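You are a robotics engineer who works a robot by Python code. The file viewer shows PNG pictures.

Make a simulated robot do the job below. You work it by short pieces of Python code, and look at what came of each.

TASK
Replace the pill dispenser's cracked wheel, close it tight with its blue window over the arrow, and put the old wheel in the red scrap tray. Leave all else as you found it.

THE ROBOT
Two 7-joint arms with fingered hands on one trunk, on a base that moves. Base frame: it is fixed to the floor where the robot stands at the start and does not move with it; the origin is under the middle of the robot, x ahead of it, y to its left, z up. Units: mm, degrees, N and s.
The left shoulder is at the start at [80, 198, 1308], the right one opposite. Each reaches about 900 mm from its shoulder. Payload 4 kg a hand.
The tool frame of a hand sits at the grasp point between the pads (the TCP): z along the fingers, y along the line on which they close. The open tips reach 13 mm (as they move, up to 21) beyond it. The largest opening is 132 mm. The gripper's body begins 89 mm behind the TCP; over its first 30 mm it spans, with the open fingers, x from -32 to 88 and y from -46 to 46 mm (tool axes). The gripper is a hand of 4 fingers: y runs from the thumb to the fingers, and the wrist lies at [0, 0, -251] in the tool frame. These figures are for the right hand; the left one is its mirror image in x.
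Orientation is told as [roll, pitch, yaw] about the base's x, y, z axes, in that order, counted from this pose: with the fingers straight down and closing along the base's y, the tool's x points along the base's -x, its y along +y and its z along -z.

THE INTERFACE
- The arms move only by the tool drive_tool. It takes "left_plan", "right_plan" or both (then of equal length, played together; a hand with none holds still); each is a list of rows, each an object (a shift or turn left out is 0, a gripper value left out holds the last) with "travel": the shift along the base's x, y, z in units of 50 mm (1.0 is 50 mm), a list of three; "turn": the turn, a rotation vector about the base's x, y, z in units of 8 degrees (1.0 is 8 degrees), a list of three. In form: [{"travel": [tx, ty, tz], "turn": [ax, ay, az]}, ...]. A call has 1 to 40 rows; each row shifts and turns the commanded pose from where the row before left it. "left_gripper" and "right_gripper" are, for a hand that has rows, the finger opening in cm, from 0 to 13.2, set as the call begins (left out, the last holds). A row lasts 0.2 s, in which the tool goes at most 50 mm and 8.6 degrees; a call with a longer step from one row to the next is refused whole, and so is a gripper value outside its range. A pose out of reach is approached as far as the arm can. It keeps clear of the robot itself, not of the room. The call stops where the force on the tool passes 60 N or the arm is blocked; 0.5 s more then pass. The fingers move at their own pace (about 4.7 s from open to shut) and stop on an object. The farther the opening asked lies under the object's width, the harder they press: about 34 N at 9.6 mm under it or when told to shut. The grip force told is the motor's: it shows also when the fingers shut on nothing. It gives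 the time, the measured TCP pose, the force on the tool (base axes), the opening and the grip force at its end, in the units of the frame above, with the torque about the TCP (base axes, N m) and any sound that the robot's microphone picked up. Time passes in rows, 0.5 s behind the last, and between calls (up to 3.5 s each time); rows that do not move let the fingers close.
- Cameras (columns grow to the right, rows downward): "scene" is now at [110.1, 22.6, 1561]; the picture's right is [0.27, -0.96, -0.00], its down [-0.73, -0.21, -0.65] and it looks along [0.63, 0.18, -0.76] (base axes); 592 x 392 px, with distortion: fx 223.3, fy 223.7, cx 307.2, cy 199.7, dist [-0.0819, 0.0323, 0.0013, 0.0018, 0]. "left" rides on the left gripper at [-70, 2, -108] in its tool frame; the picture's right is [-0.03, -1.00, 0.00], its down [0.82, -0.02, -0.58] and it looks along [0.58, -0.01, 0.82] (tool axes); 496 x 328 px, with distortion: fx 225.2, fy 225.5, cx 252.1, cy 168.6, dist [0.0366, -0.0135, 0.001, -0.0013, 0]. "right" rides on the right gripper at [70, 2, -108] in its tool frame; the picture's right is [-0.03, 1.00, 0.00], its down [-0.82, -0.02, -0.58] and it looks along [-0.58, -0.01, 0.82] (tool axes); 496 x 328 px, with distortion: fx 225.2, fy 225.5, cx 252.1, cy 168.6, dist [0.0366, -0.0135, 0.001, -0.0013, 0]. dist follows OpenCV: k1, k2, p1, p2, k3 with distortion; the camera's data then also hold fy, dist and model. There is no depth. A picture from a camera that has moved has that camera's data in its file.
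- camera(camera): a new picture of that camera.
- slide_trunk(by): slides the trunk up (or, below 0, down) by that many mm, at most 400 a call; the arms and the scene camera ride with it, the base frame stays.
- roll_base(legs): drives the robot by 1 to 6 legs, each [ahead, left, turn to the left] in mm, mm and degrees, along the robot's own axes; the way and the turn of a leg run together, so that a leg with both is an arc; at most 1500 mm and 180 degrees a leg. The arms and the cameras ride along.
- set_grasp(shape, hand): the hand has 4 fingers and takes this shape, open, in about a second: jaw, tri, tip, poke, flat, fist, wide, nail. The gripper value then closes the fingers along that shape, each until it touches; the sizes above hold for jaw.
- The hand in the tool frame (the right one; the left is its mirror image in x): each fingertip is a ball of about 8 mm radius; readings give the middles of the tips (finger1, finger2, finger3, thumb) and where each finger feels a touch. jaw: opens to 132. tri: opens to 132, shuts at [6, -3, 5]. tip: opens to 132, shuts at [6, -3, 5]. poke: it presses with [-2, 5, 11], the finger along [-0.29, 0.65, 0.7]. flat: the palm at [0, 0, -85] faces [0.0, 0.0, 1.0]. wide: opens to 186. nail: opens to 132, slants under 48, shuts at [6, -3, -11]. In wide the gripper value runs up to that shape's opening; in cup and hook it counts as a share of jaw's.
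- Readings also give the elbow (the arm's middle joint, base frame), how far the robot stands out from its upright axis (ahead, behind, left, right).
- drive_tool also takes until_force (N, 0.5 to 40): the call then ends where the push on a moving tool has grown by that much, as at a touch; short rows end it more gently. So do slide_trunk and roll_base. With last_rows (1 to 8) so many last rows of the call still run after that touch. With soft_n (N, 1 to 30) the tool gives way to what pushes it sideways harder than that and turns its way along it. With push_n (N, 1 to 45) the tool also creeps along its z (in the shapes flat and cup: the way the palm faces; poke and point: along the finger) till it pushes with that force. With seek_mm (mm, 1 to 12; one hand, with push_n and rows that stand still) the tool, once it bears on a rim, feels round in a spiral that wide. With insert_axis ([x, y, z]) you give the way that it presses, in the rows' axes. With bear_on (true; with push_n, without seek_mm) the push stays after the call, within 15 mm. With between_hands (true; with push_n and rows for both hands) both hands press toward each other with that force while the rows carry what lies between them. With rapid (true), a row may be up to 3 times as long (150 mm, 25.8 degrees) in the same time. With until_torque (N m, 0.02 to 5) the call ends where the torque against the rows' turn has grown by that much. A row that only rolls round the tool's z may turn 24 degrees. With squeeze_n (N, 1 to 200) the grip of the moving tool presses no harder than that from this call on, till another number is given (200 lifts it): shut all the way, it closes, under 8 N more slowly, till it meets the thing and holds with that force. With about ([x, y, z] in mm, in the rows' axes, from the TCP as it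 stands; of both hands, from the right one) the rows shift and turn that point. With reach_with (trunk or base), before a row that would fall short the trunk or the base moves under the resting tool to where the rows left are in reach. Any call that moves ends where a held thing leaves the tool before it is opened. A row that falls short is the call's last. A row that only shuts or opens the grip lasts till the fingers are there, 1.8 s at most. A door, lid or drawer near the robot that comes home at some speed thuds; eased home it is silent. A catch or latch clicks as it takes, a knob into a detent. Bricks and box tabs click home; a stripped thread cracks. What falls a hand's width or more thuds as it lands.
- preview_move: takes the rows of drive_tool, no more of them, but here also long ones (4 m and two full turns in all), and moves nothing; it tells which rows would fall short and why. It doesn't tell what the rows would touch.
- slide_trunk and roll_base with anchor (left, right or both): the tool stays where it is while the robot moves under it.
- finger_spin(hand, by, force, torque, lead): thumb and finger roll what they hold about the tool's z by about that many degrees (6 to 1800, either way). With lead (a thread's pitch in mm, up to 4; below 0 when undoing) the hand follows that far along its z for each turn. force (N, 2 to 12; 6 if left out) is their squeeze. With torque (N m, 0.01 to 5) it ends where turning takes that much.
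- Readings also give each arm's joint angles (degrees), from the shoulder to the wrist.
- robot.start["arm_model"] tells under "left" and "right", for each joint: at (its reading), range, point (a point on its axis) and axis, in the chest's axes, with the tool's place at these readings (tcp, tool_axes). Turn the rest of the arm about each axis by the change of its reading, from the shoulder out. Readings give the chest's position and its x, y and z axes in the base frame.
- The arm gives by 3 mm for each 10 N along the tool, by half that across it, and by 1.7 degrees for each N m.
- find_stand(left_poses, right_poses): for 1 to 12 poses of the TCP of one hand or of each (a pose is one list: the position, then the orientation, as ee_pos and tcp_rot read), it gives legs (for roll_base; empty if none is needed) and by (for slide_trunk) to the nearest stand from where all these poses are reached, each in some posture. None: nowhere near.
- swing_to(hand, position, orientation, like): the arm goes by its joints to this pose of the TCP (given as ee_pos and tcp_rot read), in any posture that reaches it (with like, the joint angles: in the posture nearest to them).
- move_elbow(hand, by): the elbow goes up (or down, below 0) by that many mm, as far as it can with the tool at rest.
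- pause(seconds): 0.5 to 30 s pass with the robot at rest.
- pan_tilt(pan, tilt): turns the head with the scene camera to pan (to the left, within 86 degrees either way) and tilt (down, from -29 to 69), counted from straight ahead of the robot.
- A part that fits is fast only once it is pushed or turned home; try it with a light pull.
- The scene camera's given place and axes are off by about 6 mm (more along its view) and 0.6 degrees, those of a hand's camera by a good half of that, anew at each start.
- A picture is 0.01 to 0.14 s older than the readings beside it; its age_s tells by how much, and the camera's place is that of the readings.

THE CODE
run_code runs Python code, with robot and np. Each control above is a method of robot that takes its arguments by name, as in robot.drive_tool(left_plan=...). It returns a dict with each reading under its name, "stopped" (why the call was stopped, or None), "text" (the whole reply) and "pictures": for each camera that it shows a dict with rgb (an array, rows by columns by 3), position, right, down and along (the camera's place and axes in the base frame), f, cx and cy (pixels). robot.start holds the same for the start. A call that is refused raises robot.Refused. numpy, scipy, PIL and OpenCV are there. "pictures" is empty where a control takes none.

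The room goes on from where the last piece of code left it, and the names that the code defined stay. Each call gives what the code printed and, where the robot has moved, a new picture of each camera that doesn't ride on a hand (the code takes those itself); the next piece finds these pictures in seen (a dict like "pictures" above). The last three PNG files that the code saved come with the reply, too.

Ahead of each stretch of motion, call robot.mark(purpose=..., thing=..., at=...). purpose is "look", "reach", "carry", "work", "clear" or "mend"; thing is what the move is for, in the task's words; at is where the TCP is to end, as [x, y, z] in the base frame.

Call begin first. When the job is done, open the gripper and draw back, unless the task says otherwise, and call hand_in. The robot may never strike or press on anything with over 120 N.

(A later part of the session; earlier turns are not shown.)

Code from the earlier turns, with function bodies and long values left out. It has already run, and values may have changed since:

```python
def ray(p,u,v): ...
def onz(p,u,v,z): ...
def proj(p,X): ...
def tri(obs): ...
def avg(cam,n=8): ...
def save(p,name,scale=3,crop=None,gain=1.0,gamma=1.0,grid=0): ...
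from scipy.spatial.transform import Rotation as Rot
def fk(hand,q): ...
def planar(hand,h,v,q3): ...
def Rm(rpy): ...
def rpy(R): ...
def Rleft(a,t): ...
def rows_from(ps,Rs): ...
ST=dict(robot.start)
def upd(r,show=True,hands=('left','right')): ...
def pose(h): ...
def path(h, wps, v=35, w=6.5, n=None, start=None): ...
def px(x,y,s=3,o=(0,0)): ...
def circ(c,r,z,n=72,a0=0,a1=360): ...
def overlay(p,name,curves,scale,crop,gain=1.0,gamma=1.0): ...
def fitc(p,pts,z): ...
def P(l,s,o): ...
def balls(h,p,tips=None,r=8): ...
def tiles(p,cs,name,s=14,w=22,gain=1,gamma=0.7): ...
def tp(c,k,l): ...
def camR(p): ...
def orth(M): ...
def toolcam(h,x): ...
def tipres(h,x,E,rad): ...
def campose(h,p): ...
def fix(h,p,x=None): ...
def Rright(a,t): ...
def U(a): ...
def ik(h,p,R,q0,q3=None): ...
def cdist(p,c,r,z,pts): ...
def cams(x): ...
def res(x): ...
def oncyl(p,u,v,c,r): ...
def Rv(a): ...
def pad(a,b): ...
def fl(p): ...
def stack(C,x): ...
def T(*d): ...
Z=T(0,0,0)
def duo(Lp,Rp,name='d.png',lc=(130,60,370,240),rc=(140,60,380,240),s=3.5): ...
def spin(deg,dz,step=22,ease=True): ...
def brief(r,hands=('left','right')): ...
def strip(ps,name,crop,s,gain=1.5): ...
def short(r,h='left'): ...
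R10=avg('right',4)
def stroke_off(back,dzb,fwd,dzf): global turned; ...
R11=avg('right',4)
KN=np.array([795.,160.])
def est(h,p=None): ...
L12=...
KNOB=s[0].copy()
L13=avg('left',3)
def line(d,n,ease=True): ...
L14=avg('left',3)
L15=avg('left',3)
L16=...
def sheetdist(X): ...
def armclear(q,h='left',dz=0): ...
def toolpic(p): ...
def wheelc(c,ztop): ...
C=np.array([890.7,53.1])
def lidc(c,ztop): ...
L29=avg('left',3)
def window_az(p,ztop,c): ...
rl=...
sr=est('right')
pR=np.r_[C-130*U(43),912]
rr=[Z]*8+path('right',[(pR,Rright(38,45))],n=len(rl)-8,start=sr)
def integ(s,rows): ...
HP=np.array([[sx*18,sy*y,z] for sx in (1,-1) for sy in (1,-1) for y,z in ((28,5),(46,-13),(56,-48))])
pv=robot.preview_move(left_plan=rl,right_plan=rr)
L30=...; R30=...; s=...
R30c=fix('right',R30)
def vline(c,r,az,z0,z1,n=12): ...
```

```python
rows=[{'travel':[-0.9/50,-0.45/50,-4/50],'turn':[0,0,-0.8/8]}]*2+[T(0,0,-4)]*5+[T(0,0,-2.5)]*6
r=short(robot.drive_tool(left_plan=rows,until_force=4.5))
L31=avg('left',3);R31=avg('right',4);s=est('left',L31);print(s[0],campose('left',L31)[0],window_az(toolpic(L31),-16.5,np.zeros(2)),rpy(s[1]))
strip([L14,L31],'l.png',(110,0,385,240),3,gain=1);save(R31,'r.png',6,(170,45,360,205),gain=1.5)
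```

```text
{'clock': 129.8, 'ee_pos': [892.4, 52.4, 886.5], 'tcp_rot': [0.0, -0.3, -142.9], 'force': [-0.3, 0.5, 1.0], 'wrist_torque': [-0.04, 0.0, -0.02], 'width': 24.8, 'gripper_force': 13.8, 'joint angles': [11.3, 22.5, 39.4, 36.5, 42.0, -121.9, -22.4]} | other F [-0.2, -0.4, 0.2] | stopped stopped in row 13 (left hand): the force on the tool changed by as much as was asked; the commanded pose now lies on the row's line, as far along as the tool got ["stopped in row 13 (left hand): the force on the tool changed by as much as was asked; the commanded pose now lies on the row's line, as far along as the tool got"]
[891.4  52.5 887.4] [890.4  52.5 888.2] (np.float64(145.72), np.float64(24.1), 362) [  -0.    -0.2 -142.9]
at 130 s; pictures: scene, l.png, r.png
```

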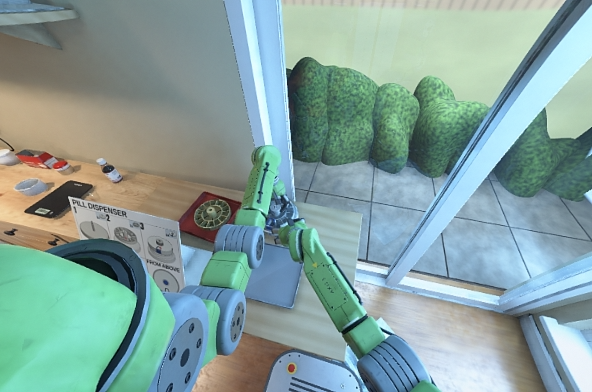

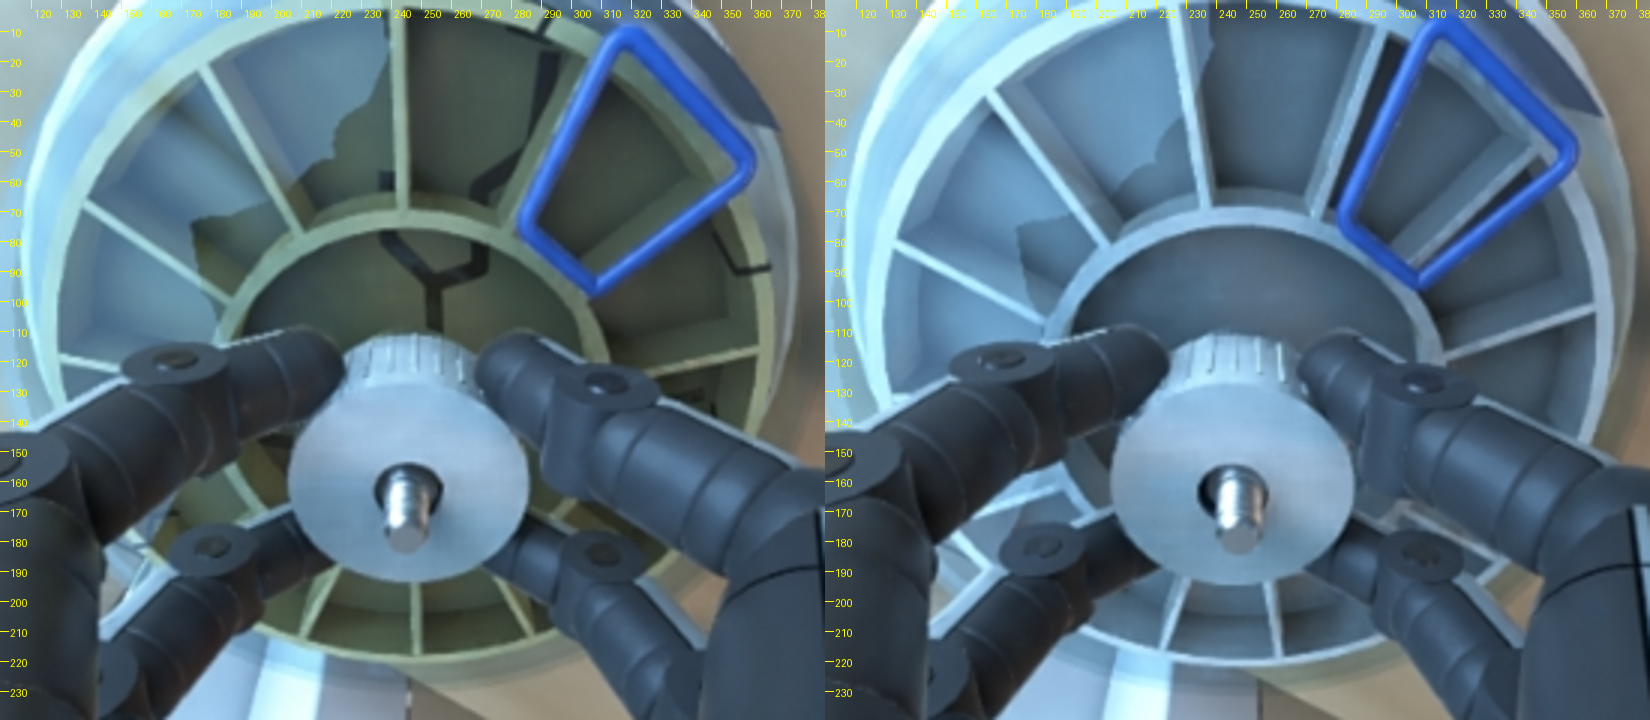

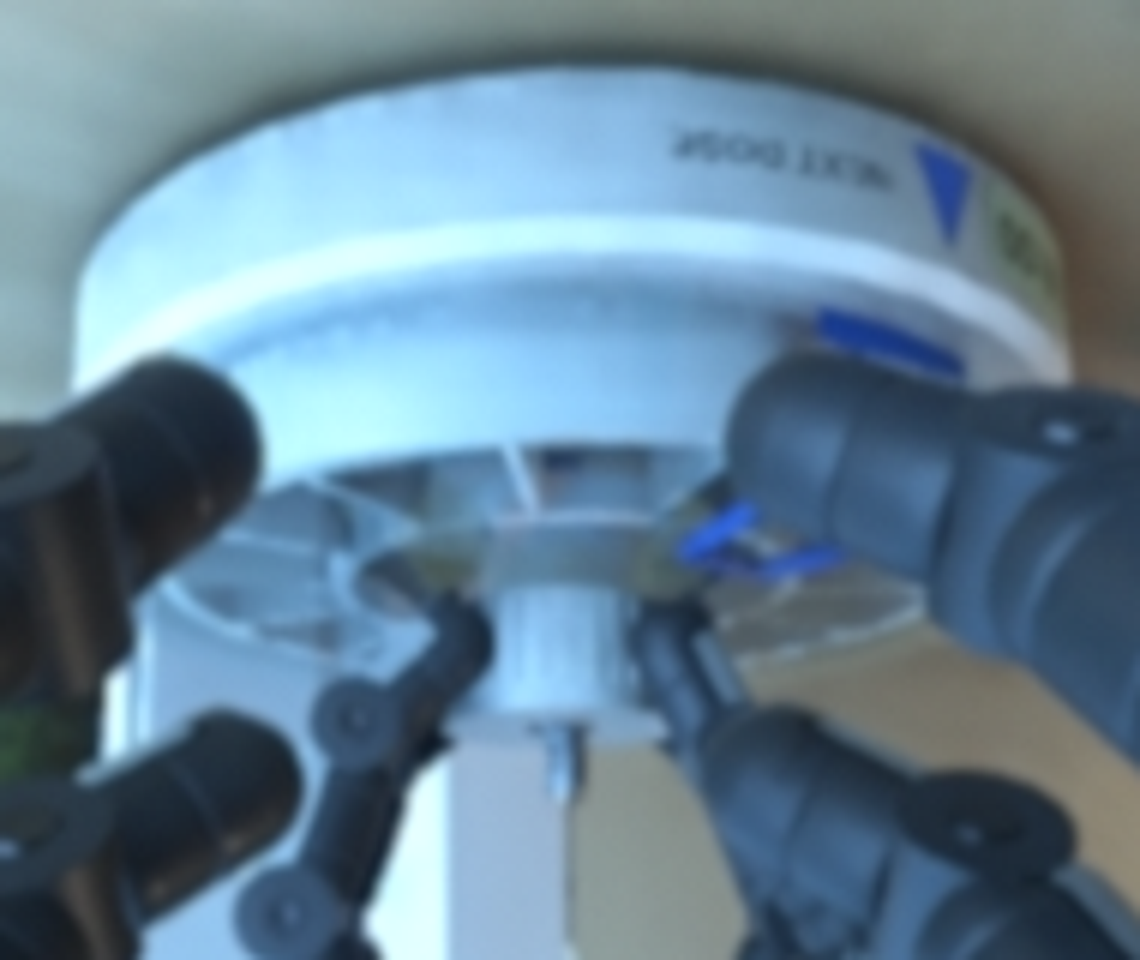

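```python
robot.mark(purpose='clear',thing="pill dispenser's lid",at=fl(s[0]+[0,0,40]))
short(robot.drive_tool(left_plan=[Z],left_gripper=4.6))
rl=path('left',[(s[0]+[0,0,40],None),(np.r_[KN+[30,-33],925],Rv(85)),(np.r_[KNOB[:2],870],Rv(120))],v=25,w=7,start=s)
sr=est('right',R31);PR=C-84.5*U(38)-4*U(128)
rr=[Z]*5+path('right',[(np.r_[PR-6*U(38),897],None),(np.r_[PR,878],Rright(38,45))],n=len(rl)-5,start=sr)
pv=robot.preview_move(left_plan=rl+line([0,0,-35],3),right_plan=rr+line([0,0,-12],3));print(len(rl),pv['text'][:300])
if 'every row' in pv['text']:
    robot.mark(purpose='reach',thing="pill dispenser's blue knob",at=fl(KNOB))
    short(robot.drive_tool(left_plan=rl,right_plan=rr));print(ST['right_ee_pos'],ST['right_joint angles'])
    L32=avg('left',3);R32=avg('right',4);s=est('left',L32);print(s[0],campose('left',L32)[0])
    def knobc(c,zb): return [circ(c,16.3,zb,50),circ(c,16.3,zb+22,50),circ(c,14.5,zb+24,50)]
    overlay(toolpic(L32),'l.png',knobc([0,0],819.5-s[0][2]),7,(170,60,325,200));save(R32,'r.png',2.5,gain=1.5)
```

```text
{'clock': 131.3, 'ee_pos': [892.1, 52.3, 886.8], 'tcp_rot': [0.1, -0.2, -142.9], 'force': [0.0, 0.0, 2.7], 'mean force': [0.19, 0.24, 1.39], 'wrist_torque': [-0.07, -0.03, -0.06], 'width': 49.8, 'gripper_force': 0.0, 'joint angles': [11.3, 22.4, 39.4, 36.6, 42.0, -121.9, -22.4]} | other F [-0.8, -0.4, -0.9] | stopped None []
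15 every row is in reach
left fingertips at the last pose, as now bent (base frame): [[833.0, 161.0, 831.0], [815.0, 192.0, 831.0], [758.0, 159.0, 831.0], [776.0, 127.0, 831.0]]
right fingertips at the last pose, as now bent (base frame): [[802.0, 15.0, 850.0], [822.0, 31.0, 875.0], [856.0, -13.0, 875.
{'clock': 135.4, 'ee_pos': [793.4, 158.1, 869.8], 'tcp_rot': [-0.1, 0.0, -59.9], 'force': [-0.2, 0.6, -0.3], 'wrist_torque': [-0.05, -0.02, 0.04], 'width': 45.6, 'gripper_force': 0.1, 'joint angles': [26.3, 2.2, 59.5, 35.0, 40.3, -119.1, 43.9]} | other F [-0.2, -0.4, 0.6] | stopped None []
[827.5, -1.9, 878.9] [-46.5, 2.0, 51.6, 34.7, 157.5, 51.2, 89.1]
[793.3 158.4 869.9] [793.2 158.7 870. ]
at 135 s; pictures: scene, l.png, r.png
```

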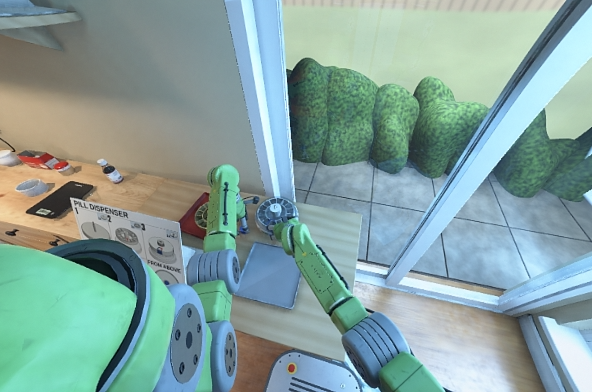

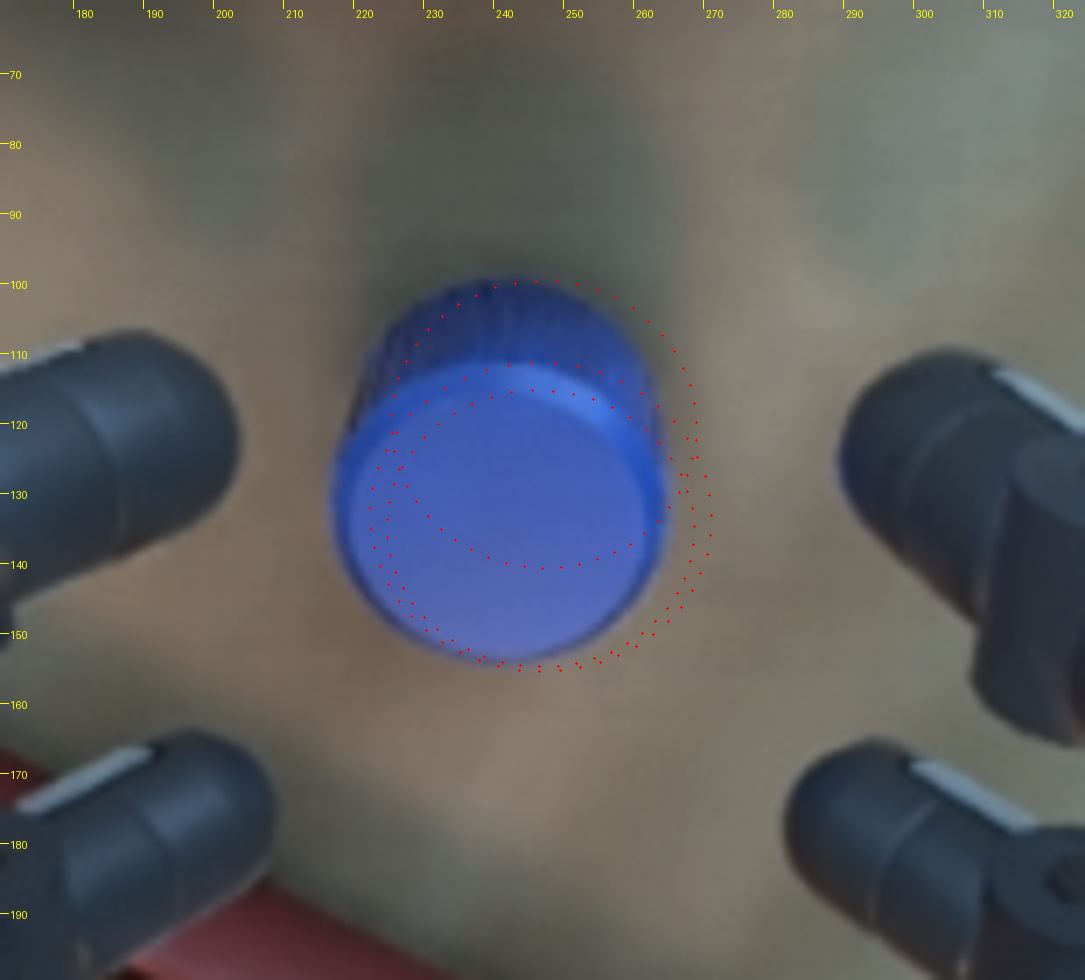

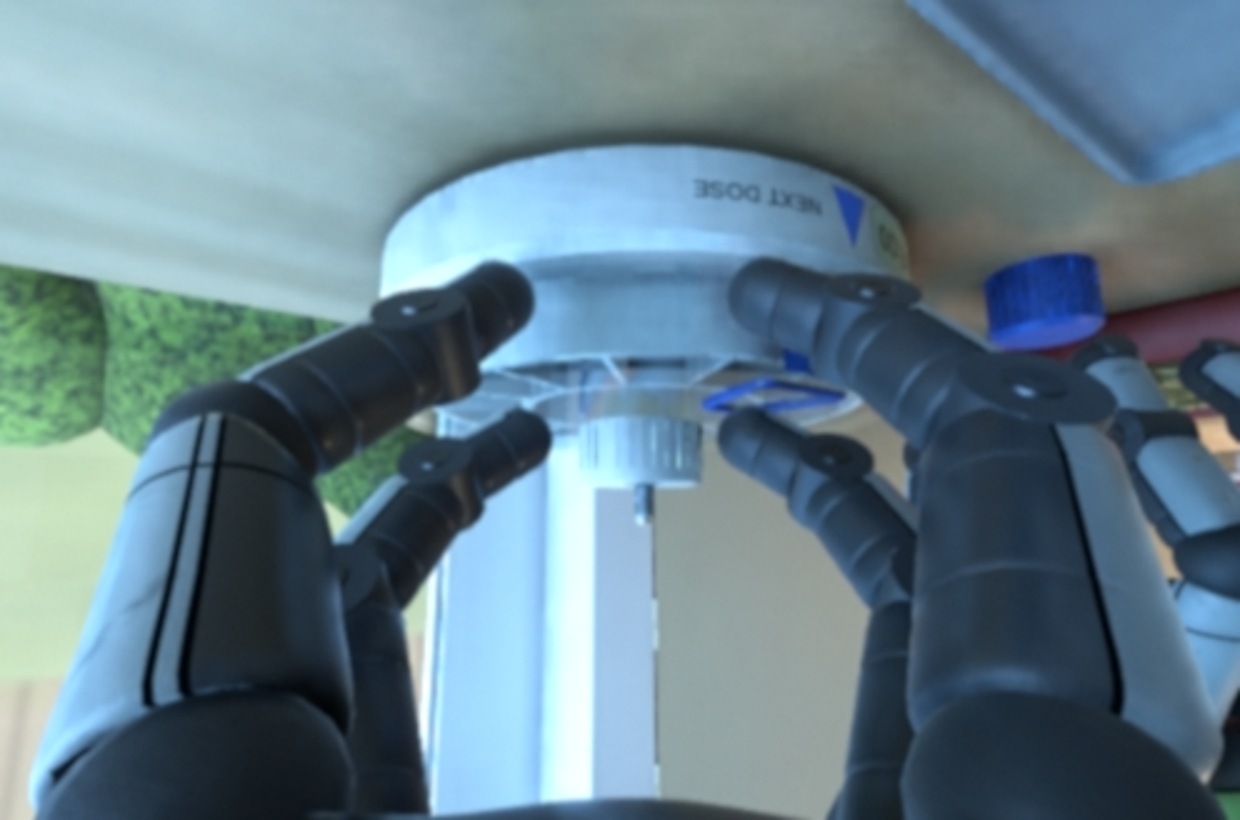

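```python
short(robot.drive_tool(left_plan=line([2.8,1.6,836.5-s[0][2]],4),right_plan=line([2.2,-2.4,-1.5],4)))
L33=avg('left',3);s=est('left',L33);print(s[0],campose('left',L33)[0])
def knobtop(p):
    a=p['rgb'].astype(float)[90:200,190:300];m=(a[...,2]-a[...,1]>35)&(a[...,2]-a[...,0]>35)
    v,u=np.nonzero(m);k=v>v.max()-30;return (np.percentile(u[k],1)+np.percentile(u[k],99))/2+190,v.max()+90
print(knobtop(L33),knobtop(L12))
overlay(toolpic(L33),'l.png',knobc([0,0],819.5-s[0][2]),7,(170,60,325,200))
```

```text
{'clock': 136.6, 'ee_pos': [796.2, 160.6, 837.5], 'tcp_rot': [-0.1, 0.0, -59.9], 'force': [-0.4, 0.0, 0.0], 'wrist_torque': [-0.01, -0.03, 0.0], 'width': 45.6, 'gripper_force': 0.0, 'joint angles': [26.3, 4.8, 53.4, 34.1, 36.9, -112.7, 40.4]} | other F [-0.3, -0.3, -1.1] | stopped None []
[795.3 160.1 837.6] [794.4 159.6 837.6]
(np.float64(244.5), np.int64(182)) (np.float64(246.5), np.int64(184))
at 137 s; pictures: scene, l.png
```

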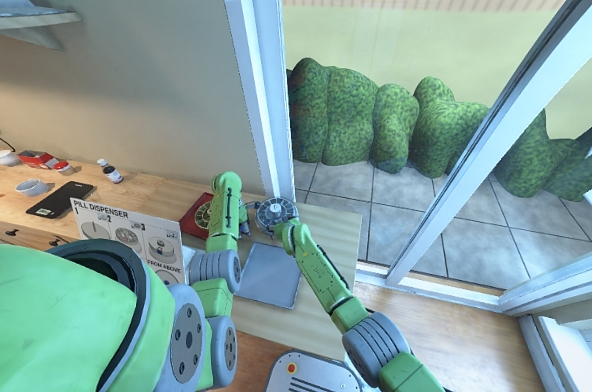

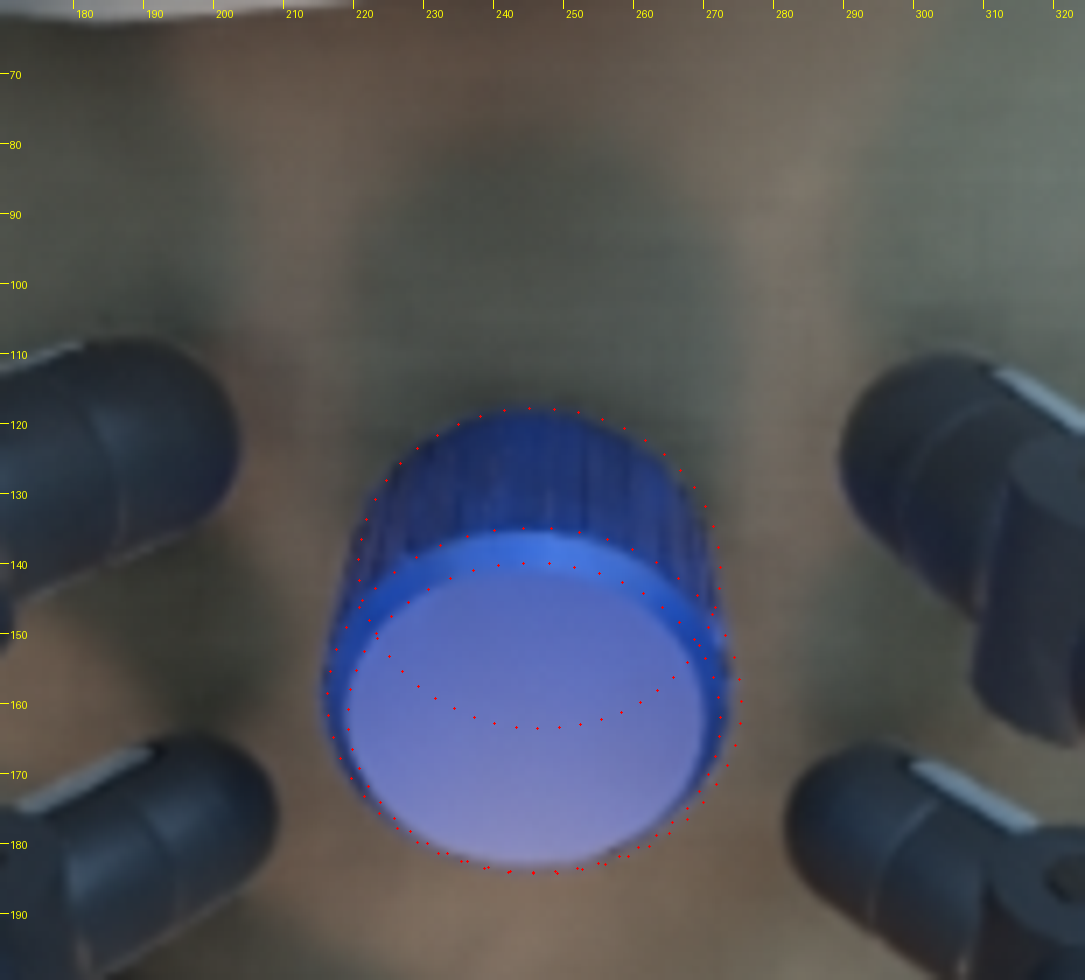

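```python
r=brief(robot.drive_tool(left_plan=[Z,Z],left_gripper=0.7,squeeze_n=12),hands=('left',))
L34=avg('left',2);s=est('left',L34);print(s[0],knobtop(L34))
rl=path('left',[(s[0]+[0,0,40],None),(np.r_[KN+[25,-28],930],Rv(145)),(np.r_[C+[-6,6],946],Rv(180)),(np.r_[C,931],Rv(185))],v=22,w=7,start=s)
pv=robot.preview_move(left_plan=rl);print(len(rl),pv['text'][:100])
if 'every row' in pv['text'] and ST['left_gripper_force']>4:
    robot.mark(purpose='carry',thing="pill dispenser's blue knob",at=fl(np.r_[C,917]))
    short(robot.drive_tool(left_plan=rl))
    robot.mark(purpose='work',thing='pill dispenser (steady the lid)',at=fl(np.r_[PR,873]))
    brief(robot.drive_tool(right_plan=[Z]*3,push_n=14,insert_axis=[0,0,-1],bear_on=True),hands=('right',))
    L35=avg('left',3);R35=avg('right',4);s=est('left',L35);print(s[0],campose('left',L35)[0])
    overlay(toolpic(L35),'l.png',[circ([0,0],75.4,866.5-s[0][2],120),circ([0,0],90.2,843.8-s[0][2],120)]+lidc([0,0],894-s[0][2])[:2]+knobc([0,0],-18)[1:],5,(110,0,385,240))
    strip([R11,R35],'r.png',(215,150,305,245),8)
```

```text
clock: 138.3
left_ee_pos: [796.4, 160.4, 837.3]
left_tcp_rot: [-0.1, 0.0, -59.9]
left_force: [-0.3, 0.8, 0.1]
left_mean force: [-0.05, -0.03, 0.09]
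left_wrist_torque: [0.0, 0.01, -0.01]
left_width: 9.1
left_gripper_force: 9.7
left_fingertips: [[-18.0, 10.1, 3.7], [18.1, 9.2, 3.7], [18.5, -8.7, 4.1], [-18.8, -10.3, 3.9]]
left_touch: [[-13.5, 7.3, 3.8], [13.8, 7.1, 4.2], [13.6, -6.8, 3.7], [-14.3, -6.7, 2.7]]
left_joint angles: [26.3, 4.8, 53.4, 34.1, 36.8, -112.7, 40.4]
stopped: None 
--
[795.5 159.9 837.4] (np.float64(245.0), np.int64(184))
13 every row is in reach
left fingertips at the last pose, as now bent (base frame): [[909.0, 65.0, 927
{'clock': 141.4, 'ee_pos': [891.3, 54.3, 931.3], 'tcp_rot': [0.0, 0.3, 4.6], 'force': [0.1, 0.1, -0.8], 'wrist_torque': [0.0, 0.0, -0.02], 'width': 8.3, 'gripper_force': 5.1, 'joint angles': [11.5, 20.6, 61.4, 12.8, 39.0, -116.6, 121.9]} | other F [0.0, 0.2, -0.5] | stopped None []
clock: 142.5
right_ee_pos: [829.2, -2.4, 874.4]
right_tcp_rot: [-0.2, -46.1, 38.3]
right_force: [-1.6, -2.1, 13.8]
right_mean force: [-0.76, -0.69, 9.04]
right_still pressing with: 14
right_wrist_torque: [0.19, -0.18, 0.01]
right_width: 40.0
right_gripper_force: 0.1
right_fingertips: [[18.1, 26.9, 4.6], [-17.4, 28.0, 5.2], [-18.4, -28.0, 5.6], [17.2, -27.7, 5.2]]
right_touch: [-, [-13.9, 26.7, 14.4], [-13.5, -27.4, 14.5], -]
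right_joint angles: [-46.2, 2.4, 50.8, 34.0, 158.1, 48.4, 89.9]
stopped: None 
--
[889.9  53.  931.5] [890.1  53.  931.2]
at 142 s; pictures: scene, l.png, r.png
```

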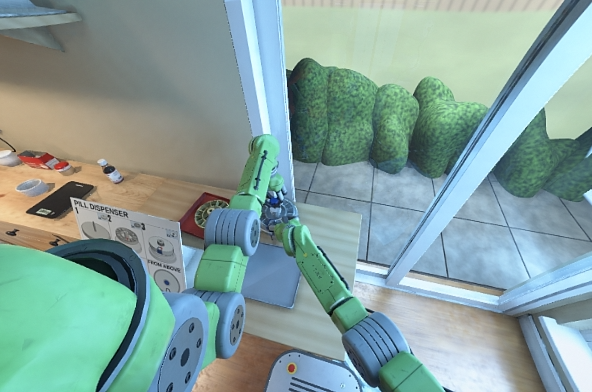

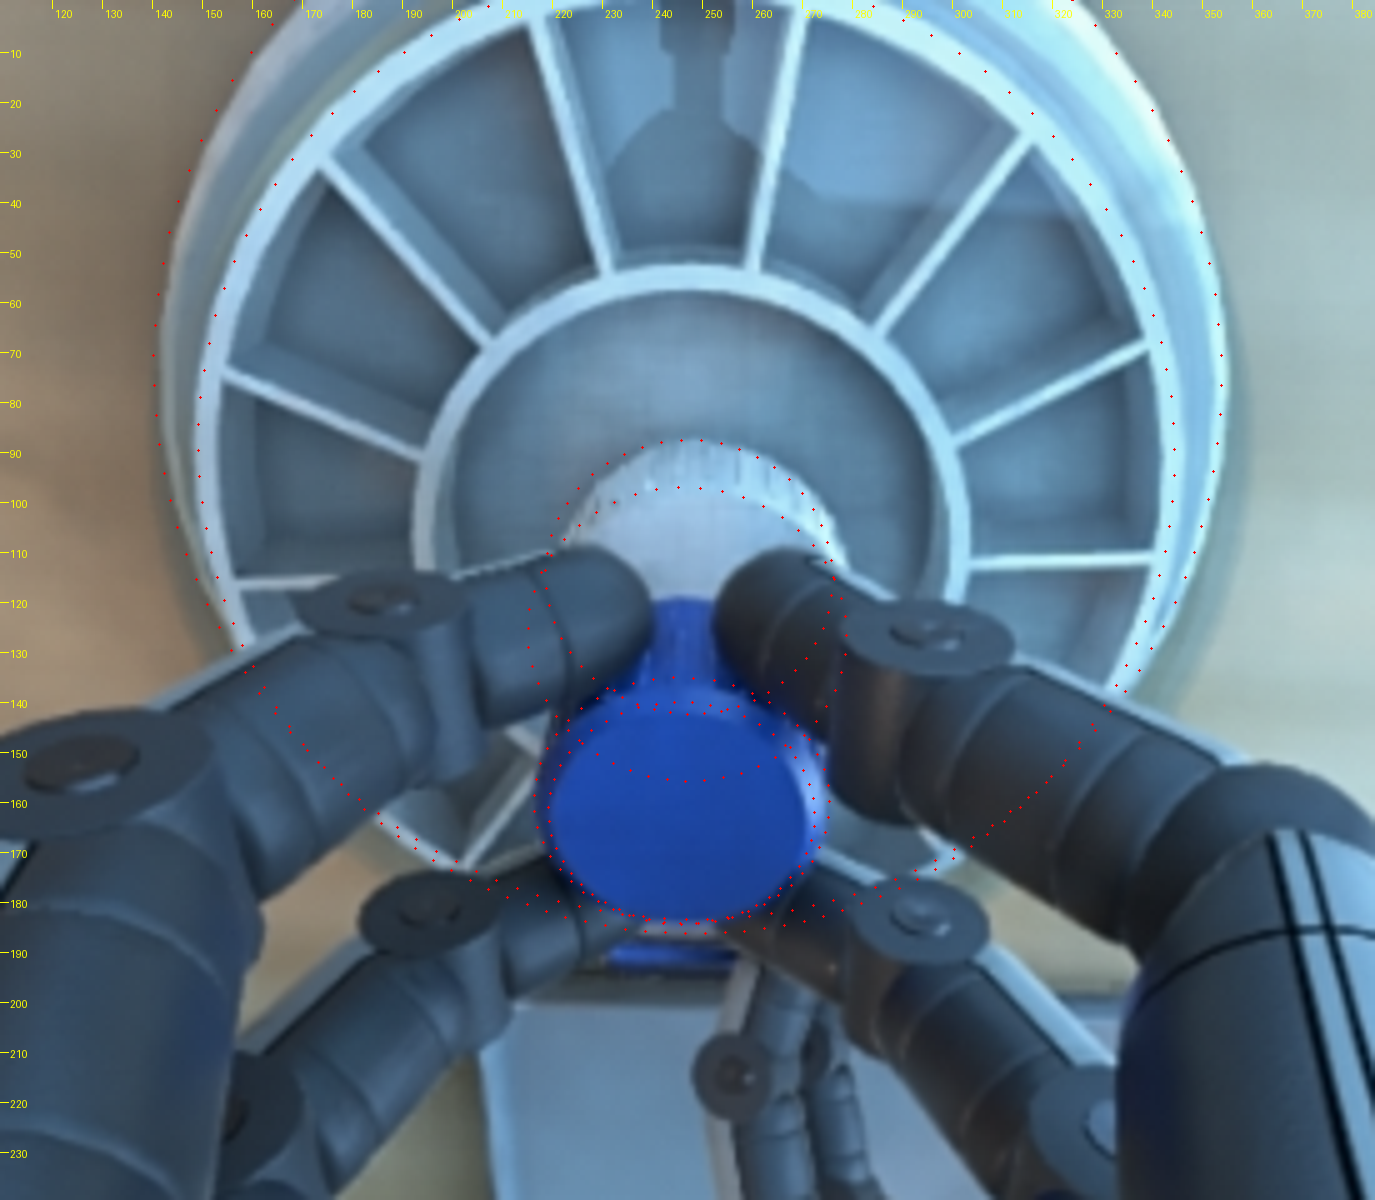

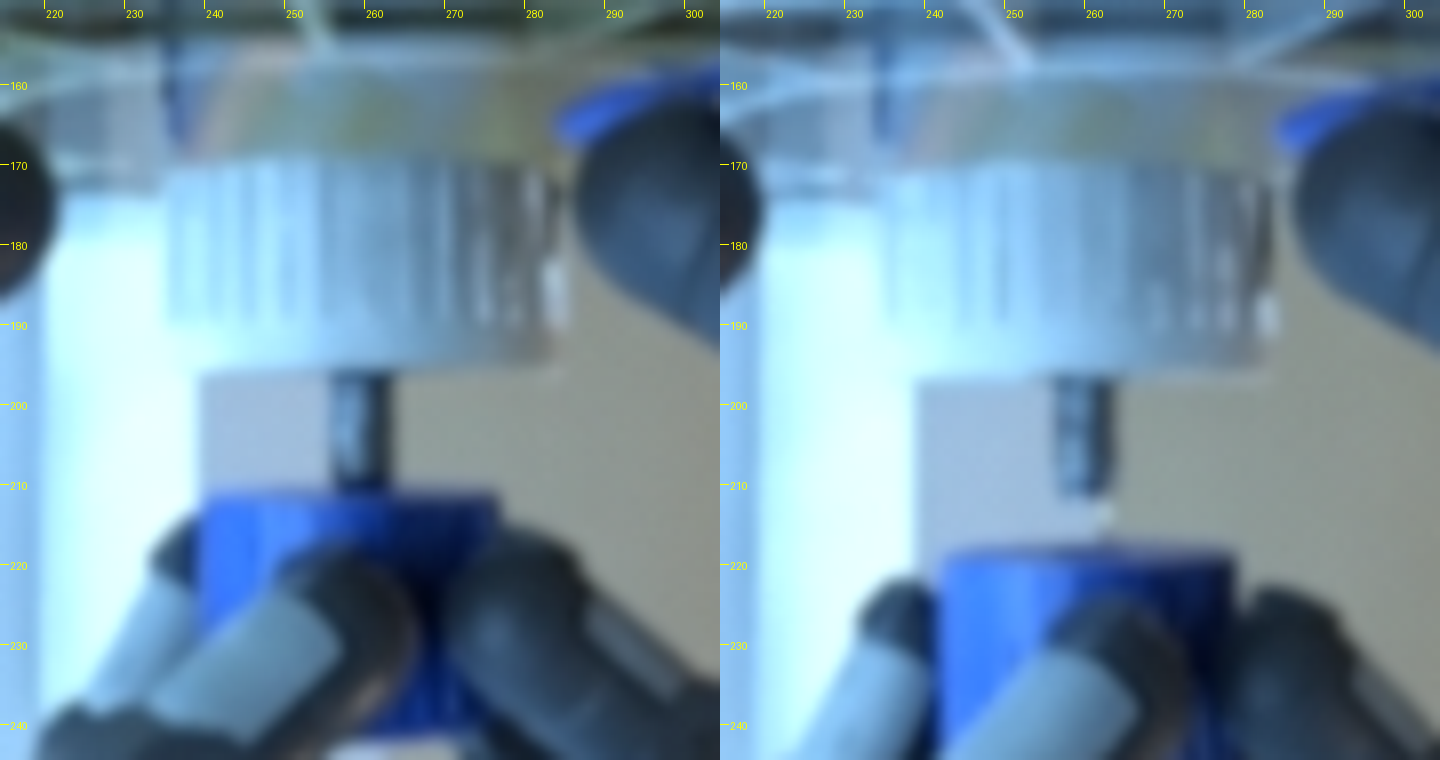

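```python
robot.mark(purpose='carry',thing="pill dispenser's blue knob",at=fl(np.r_[C,916]))
r=short(robot.drive_tool(left_plan=[T(0.1,-0.1,-2)]*2+[T(0,0,-2)]*9,until_force=4))
L36=avg('left',2);R36=avg('right',4);s=est('left',L36);print(s[0])
strip([R10,R36],'r.png',(215,150,305,245),8)
```

```text
{'clock': 144.3, 'ee_pos': [890.8, 51.8, 924.0], 'tcp_rot': [0.1, 0.2, 5.0], 'force': [-0.7, -0.1, -0.4], 'wrist_torque': [0.03, 0.0, 0.0], 'width': 7.8, 'gripper_force': 4.3, 'joint angles': [11.5, 21.2, 59.6, 12.9, 38.0, -114.9, 121.4]} | other F [-1.7, -3.4, 15.2] | stopped stopped in row 7 (left hand): the force on the tool changed by as much as was asked; the commanded pose now lies on the row's line, as far along as the tool got ["stopped in row 7 (left hand): the force on the tool changed by as much as was asked; the commanded pose now lies on the row's line, as far along as the tool got"]
[890.4  52.  922.7]
at 144 s; pictures: scene, r.png
```

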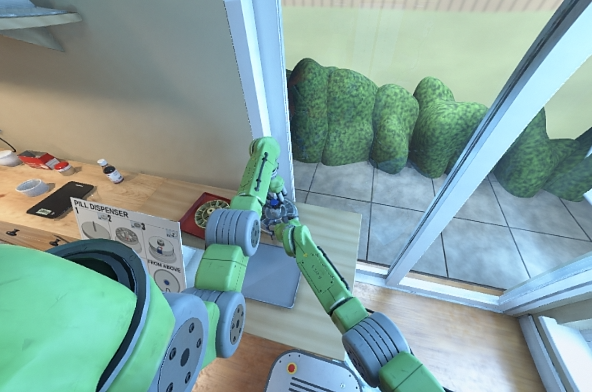

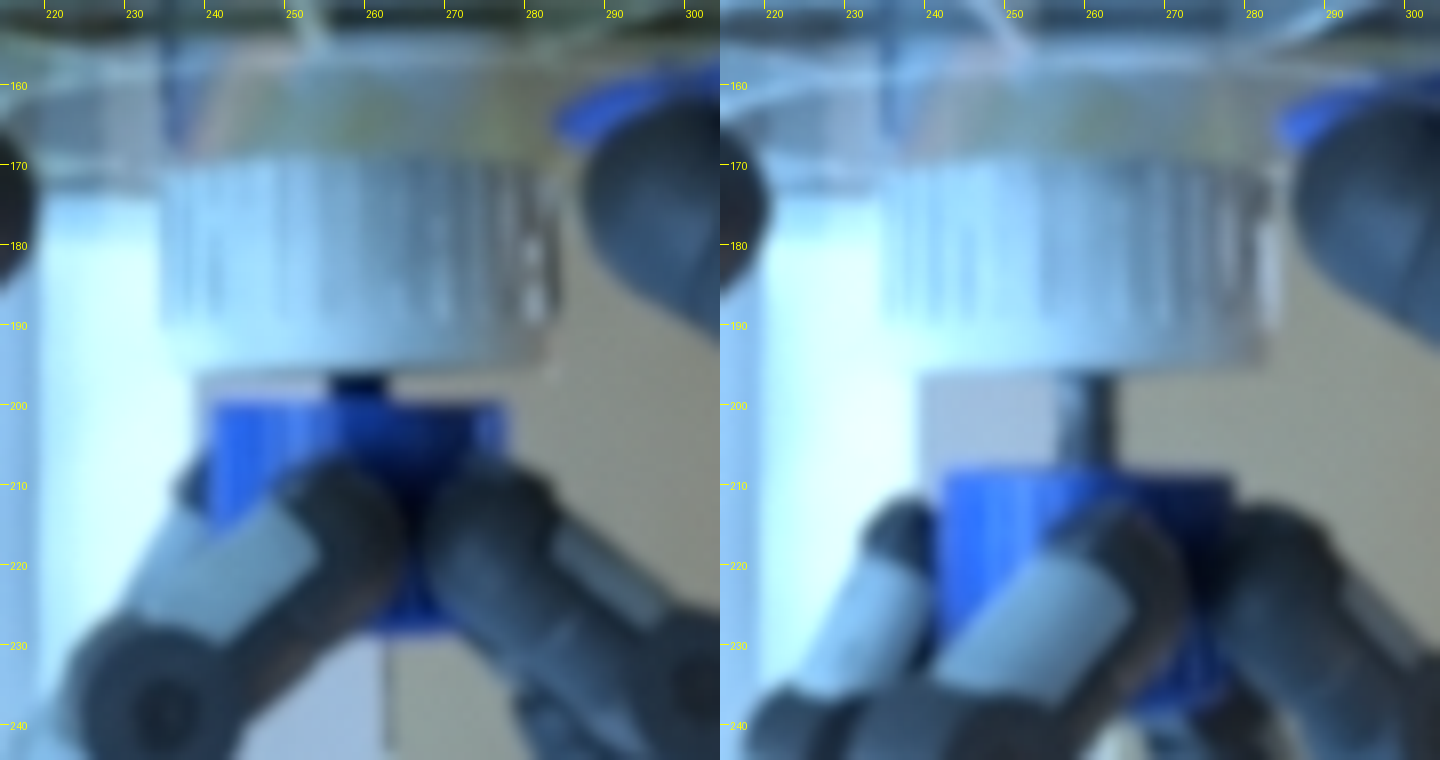

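```python
robot.mark(purpose='work',thing="pill dispenser's blue knob (screw on)",at=fl(np.r_[C,911]))
r=brief(robot.drive_tool(left_plan=[Z]+spin(-120,0,15),left_gripper=0.3,squeeze_n=12,push_n=4.5,until_torque=0.3))
L37=avg('left',2);R37=avg('right',4);s=est('left',L37);print(s[0])
strip([R36,R37],'r.png',(215,150,305,245),8);duo(L37,R37)
```

```text
clock: 148.0
left_ee_pos: [890.1, 51.1, 914.4]
left_tcp_rot: [0.3, 0.3, -115.2]
left_force: [-2.4, -0.2, 2.6]
left_wrist_torque: [-0.05, 0.01, 0.03]
left_width: 7.7
left_gripper_force: 12.3
left_fingertips: [[-19.1, 9.4, 3.7], [17.7, 8.8, 3.9], [17.9, -9.2, 4.2], [-19.6, -8.9, 3.8]]
left_touch: [[-14.1, 6.6, 5.2], [13.8, 6.5, 4.1], [13.7, -7.0, 4.5], [-14.9, -6.1, 2.6]]
left_joint angles: [11.5, 20.8, 48.6, 28.8, 41.6, -121.1, 4.7]
right_ee_pos: [829.2, -2.7, 874.7]
right_tcp_rot: [0.0, -46.4, 38.2]
right_force: [-2.1, -2.5, 14.8]
right_still pressing with: 14
right_wrist_torque: [0.22, -0.2, -0.05]
right_width: 39.2
right_gripper_force: 0.0
right_fingertips: [[18.1, 26.9, 4.6], [-17.4, 28.0, 5.2], [-18.4, -28.0, 5.6], [17.2, -27.7, 5.2]]
right_touch: [-, [-14.2, 26.6, 14.4], [-13.9, -27.8, 15.0], -]
right_joint angles: [-46.2, 2.5, 50.6, 34.0, 158.2, 48.1, 90.0]
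stopped: None 
--
[890.2  52.1 913.8]
at 148 s; pictures: scene, r.png, d.png
```

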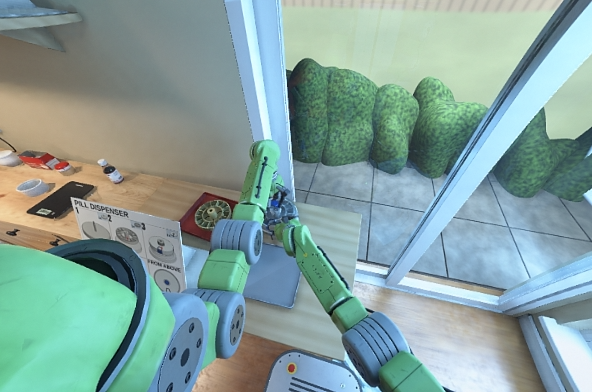

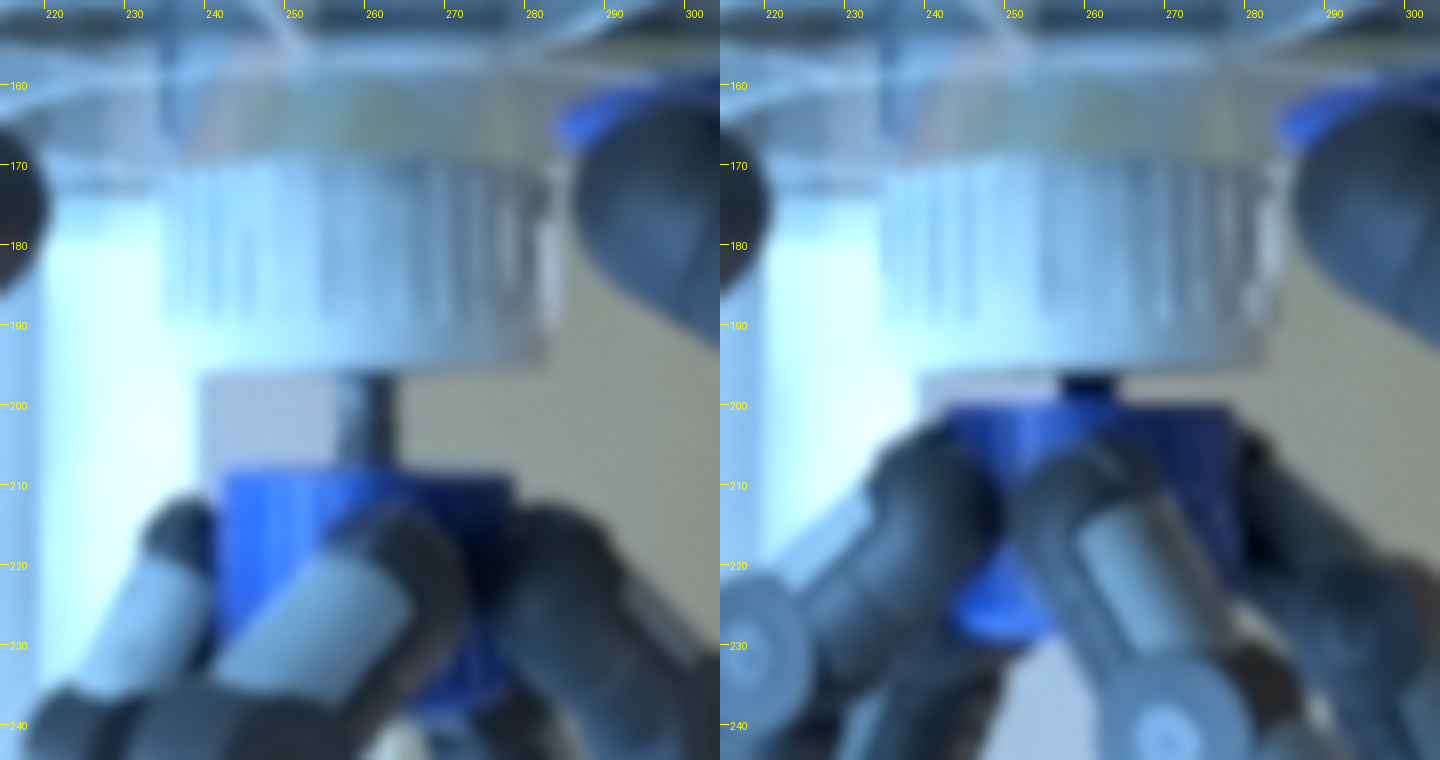

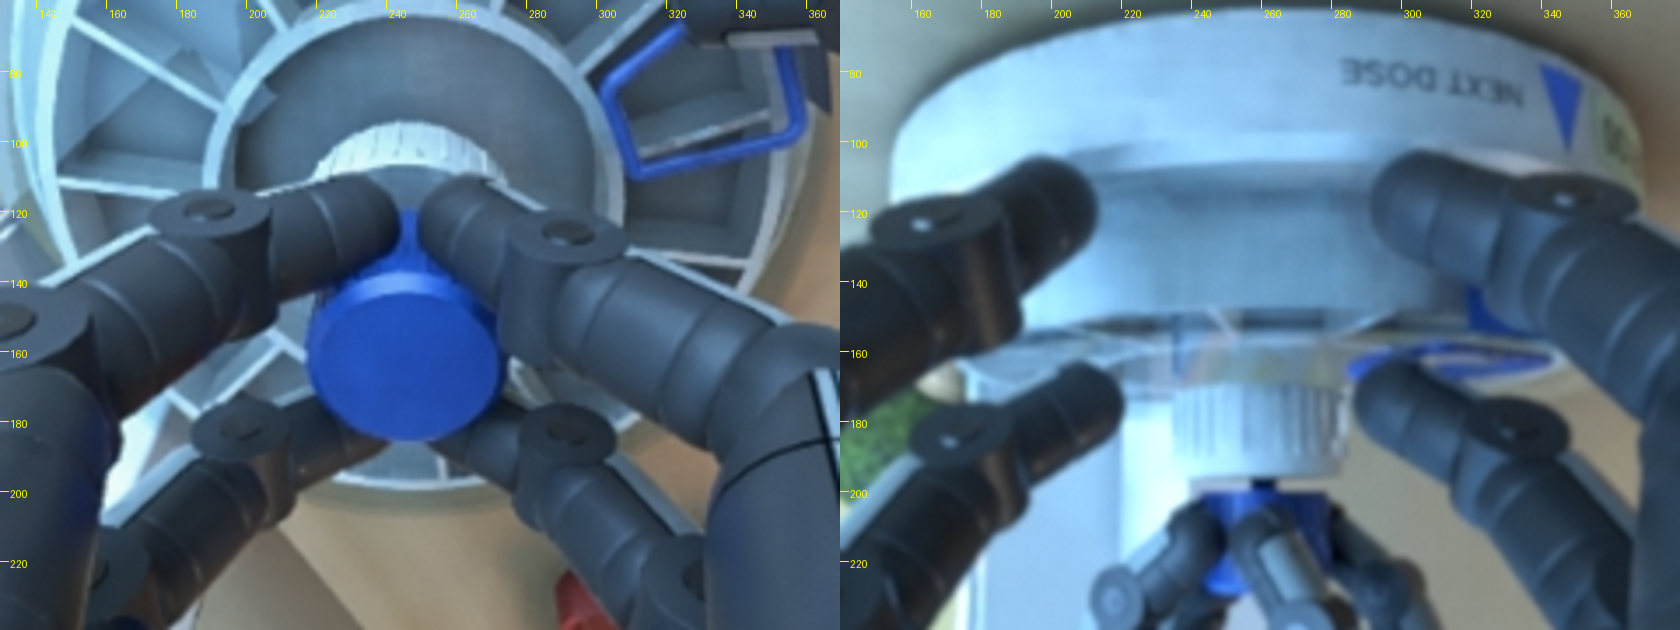

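```python
short(robot.drive_tool(left_plan=spin(-170,0,22),push_n=4,until_torque=0.25))
R38=avg('right',4)
def stroke_on(back,dzb,fwd,tq=0.25,step=22):
    short(robot.drive_tool(left_plan=[Z]+spin(back,dzb,23.5),left_gripper=3.4))
    short(robot.drive_tool(left_plan=[Z],left_gripper=0.5,squeeze_n=12))
    return short(robot.drive_tool(left_plan=spin(-fwd,0,step),push_n=3,until_torque=tq))
r=stroke_on(290,2.5,290)
L39=avg('left',2);R39=avg('right',4);print(est('left',L39)[0])
strip([R37,R38,R39],'r.png',(228,160,292,240),8);duo(L39,R39)
```

```text
{'clock': 150.3, 'ee_pos': [890.0, 51.0, 913.9], 'tcp_rot': [0.1, 0.3, 74.7], 'force': [-1.6, -2.4, 5.1], 'wrist_torque': [0.03, 0.03, 0.07], 'width': 7.1, 'gripper_force': 12.0, 'joint angles': [11.6, 26.5, 30.1, 47.4, 48.2, -131.5, -159.1]} | other F [-0.4, -2.0, 13.2] | stopped None []
{'clock': 155.2, 'ee_pos': [890.9, 53.5, 914.9], 'tcp_rot': [0.0, 0.3, 4.9], 'force': [0.3, 0.3, 0.0], 'wrist_torque': [-0.01, -0.05, 0.01], 'width': 33.0, 'gripper_force': 0.0, 'joint angles': [11.5, 21.2, 57.9, 14.5, 38.1, -115.0, 121.2]} | other F [-1.4, -2.4, 12.9] | stopped None []
{'clock': 157.2, 'ee_pos': [891.2, 53.5, 914.3], 'tcp_rot': [0.0, 0.4, 4.9], 'force': [-3.7, -1.4, 0.0], 'mean force': [-0.83, -0.21, -0.01], 'wrist_torque': [0.03, 0.01, 0.06], 'width': 9.8, 'gripper_force': 11.9, 'joint angles': [11.6, 21.4, 57.5, 14.4, 38.0, -114.8, 121.2]} | other F [-0.6, -1.4, 13.3] | stopped None []
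{'clock': 160.7, 'ee_pos': [891.2, 52.9, 912.1], 'tcp_rot': [0.4, -0.1, 74.6], 'force': [-6.5, -2.1, 2.0], 'wrist_torque': [-0.05, 0.07, 0.06], 'width': 10.0, 'gripper_force': 12.1, 'joint angles': [11.4, 27.0, 28.7, 48.7, 48.2, -132.1, -158.7]} | other F [1.4, -0.3, 14.3] | stopped None []
[891.   53.2 911.5]
at 161 s; pictures: scene, r.png, d.png
```

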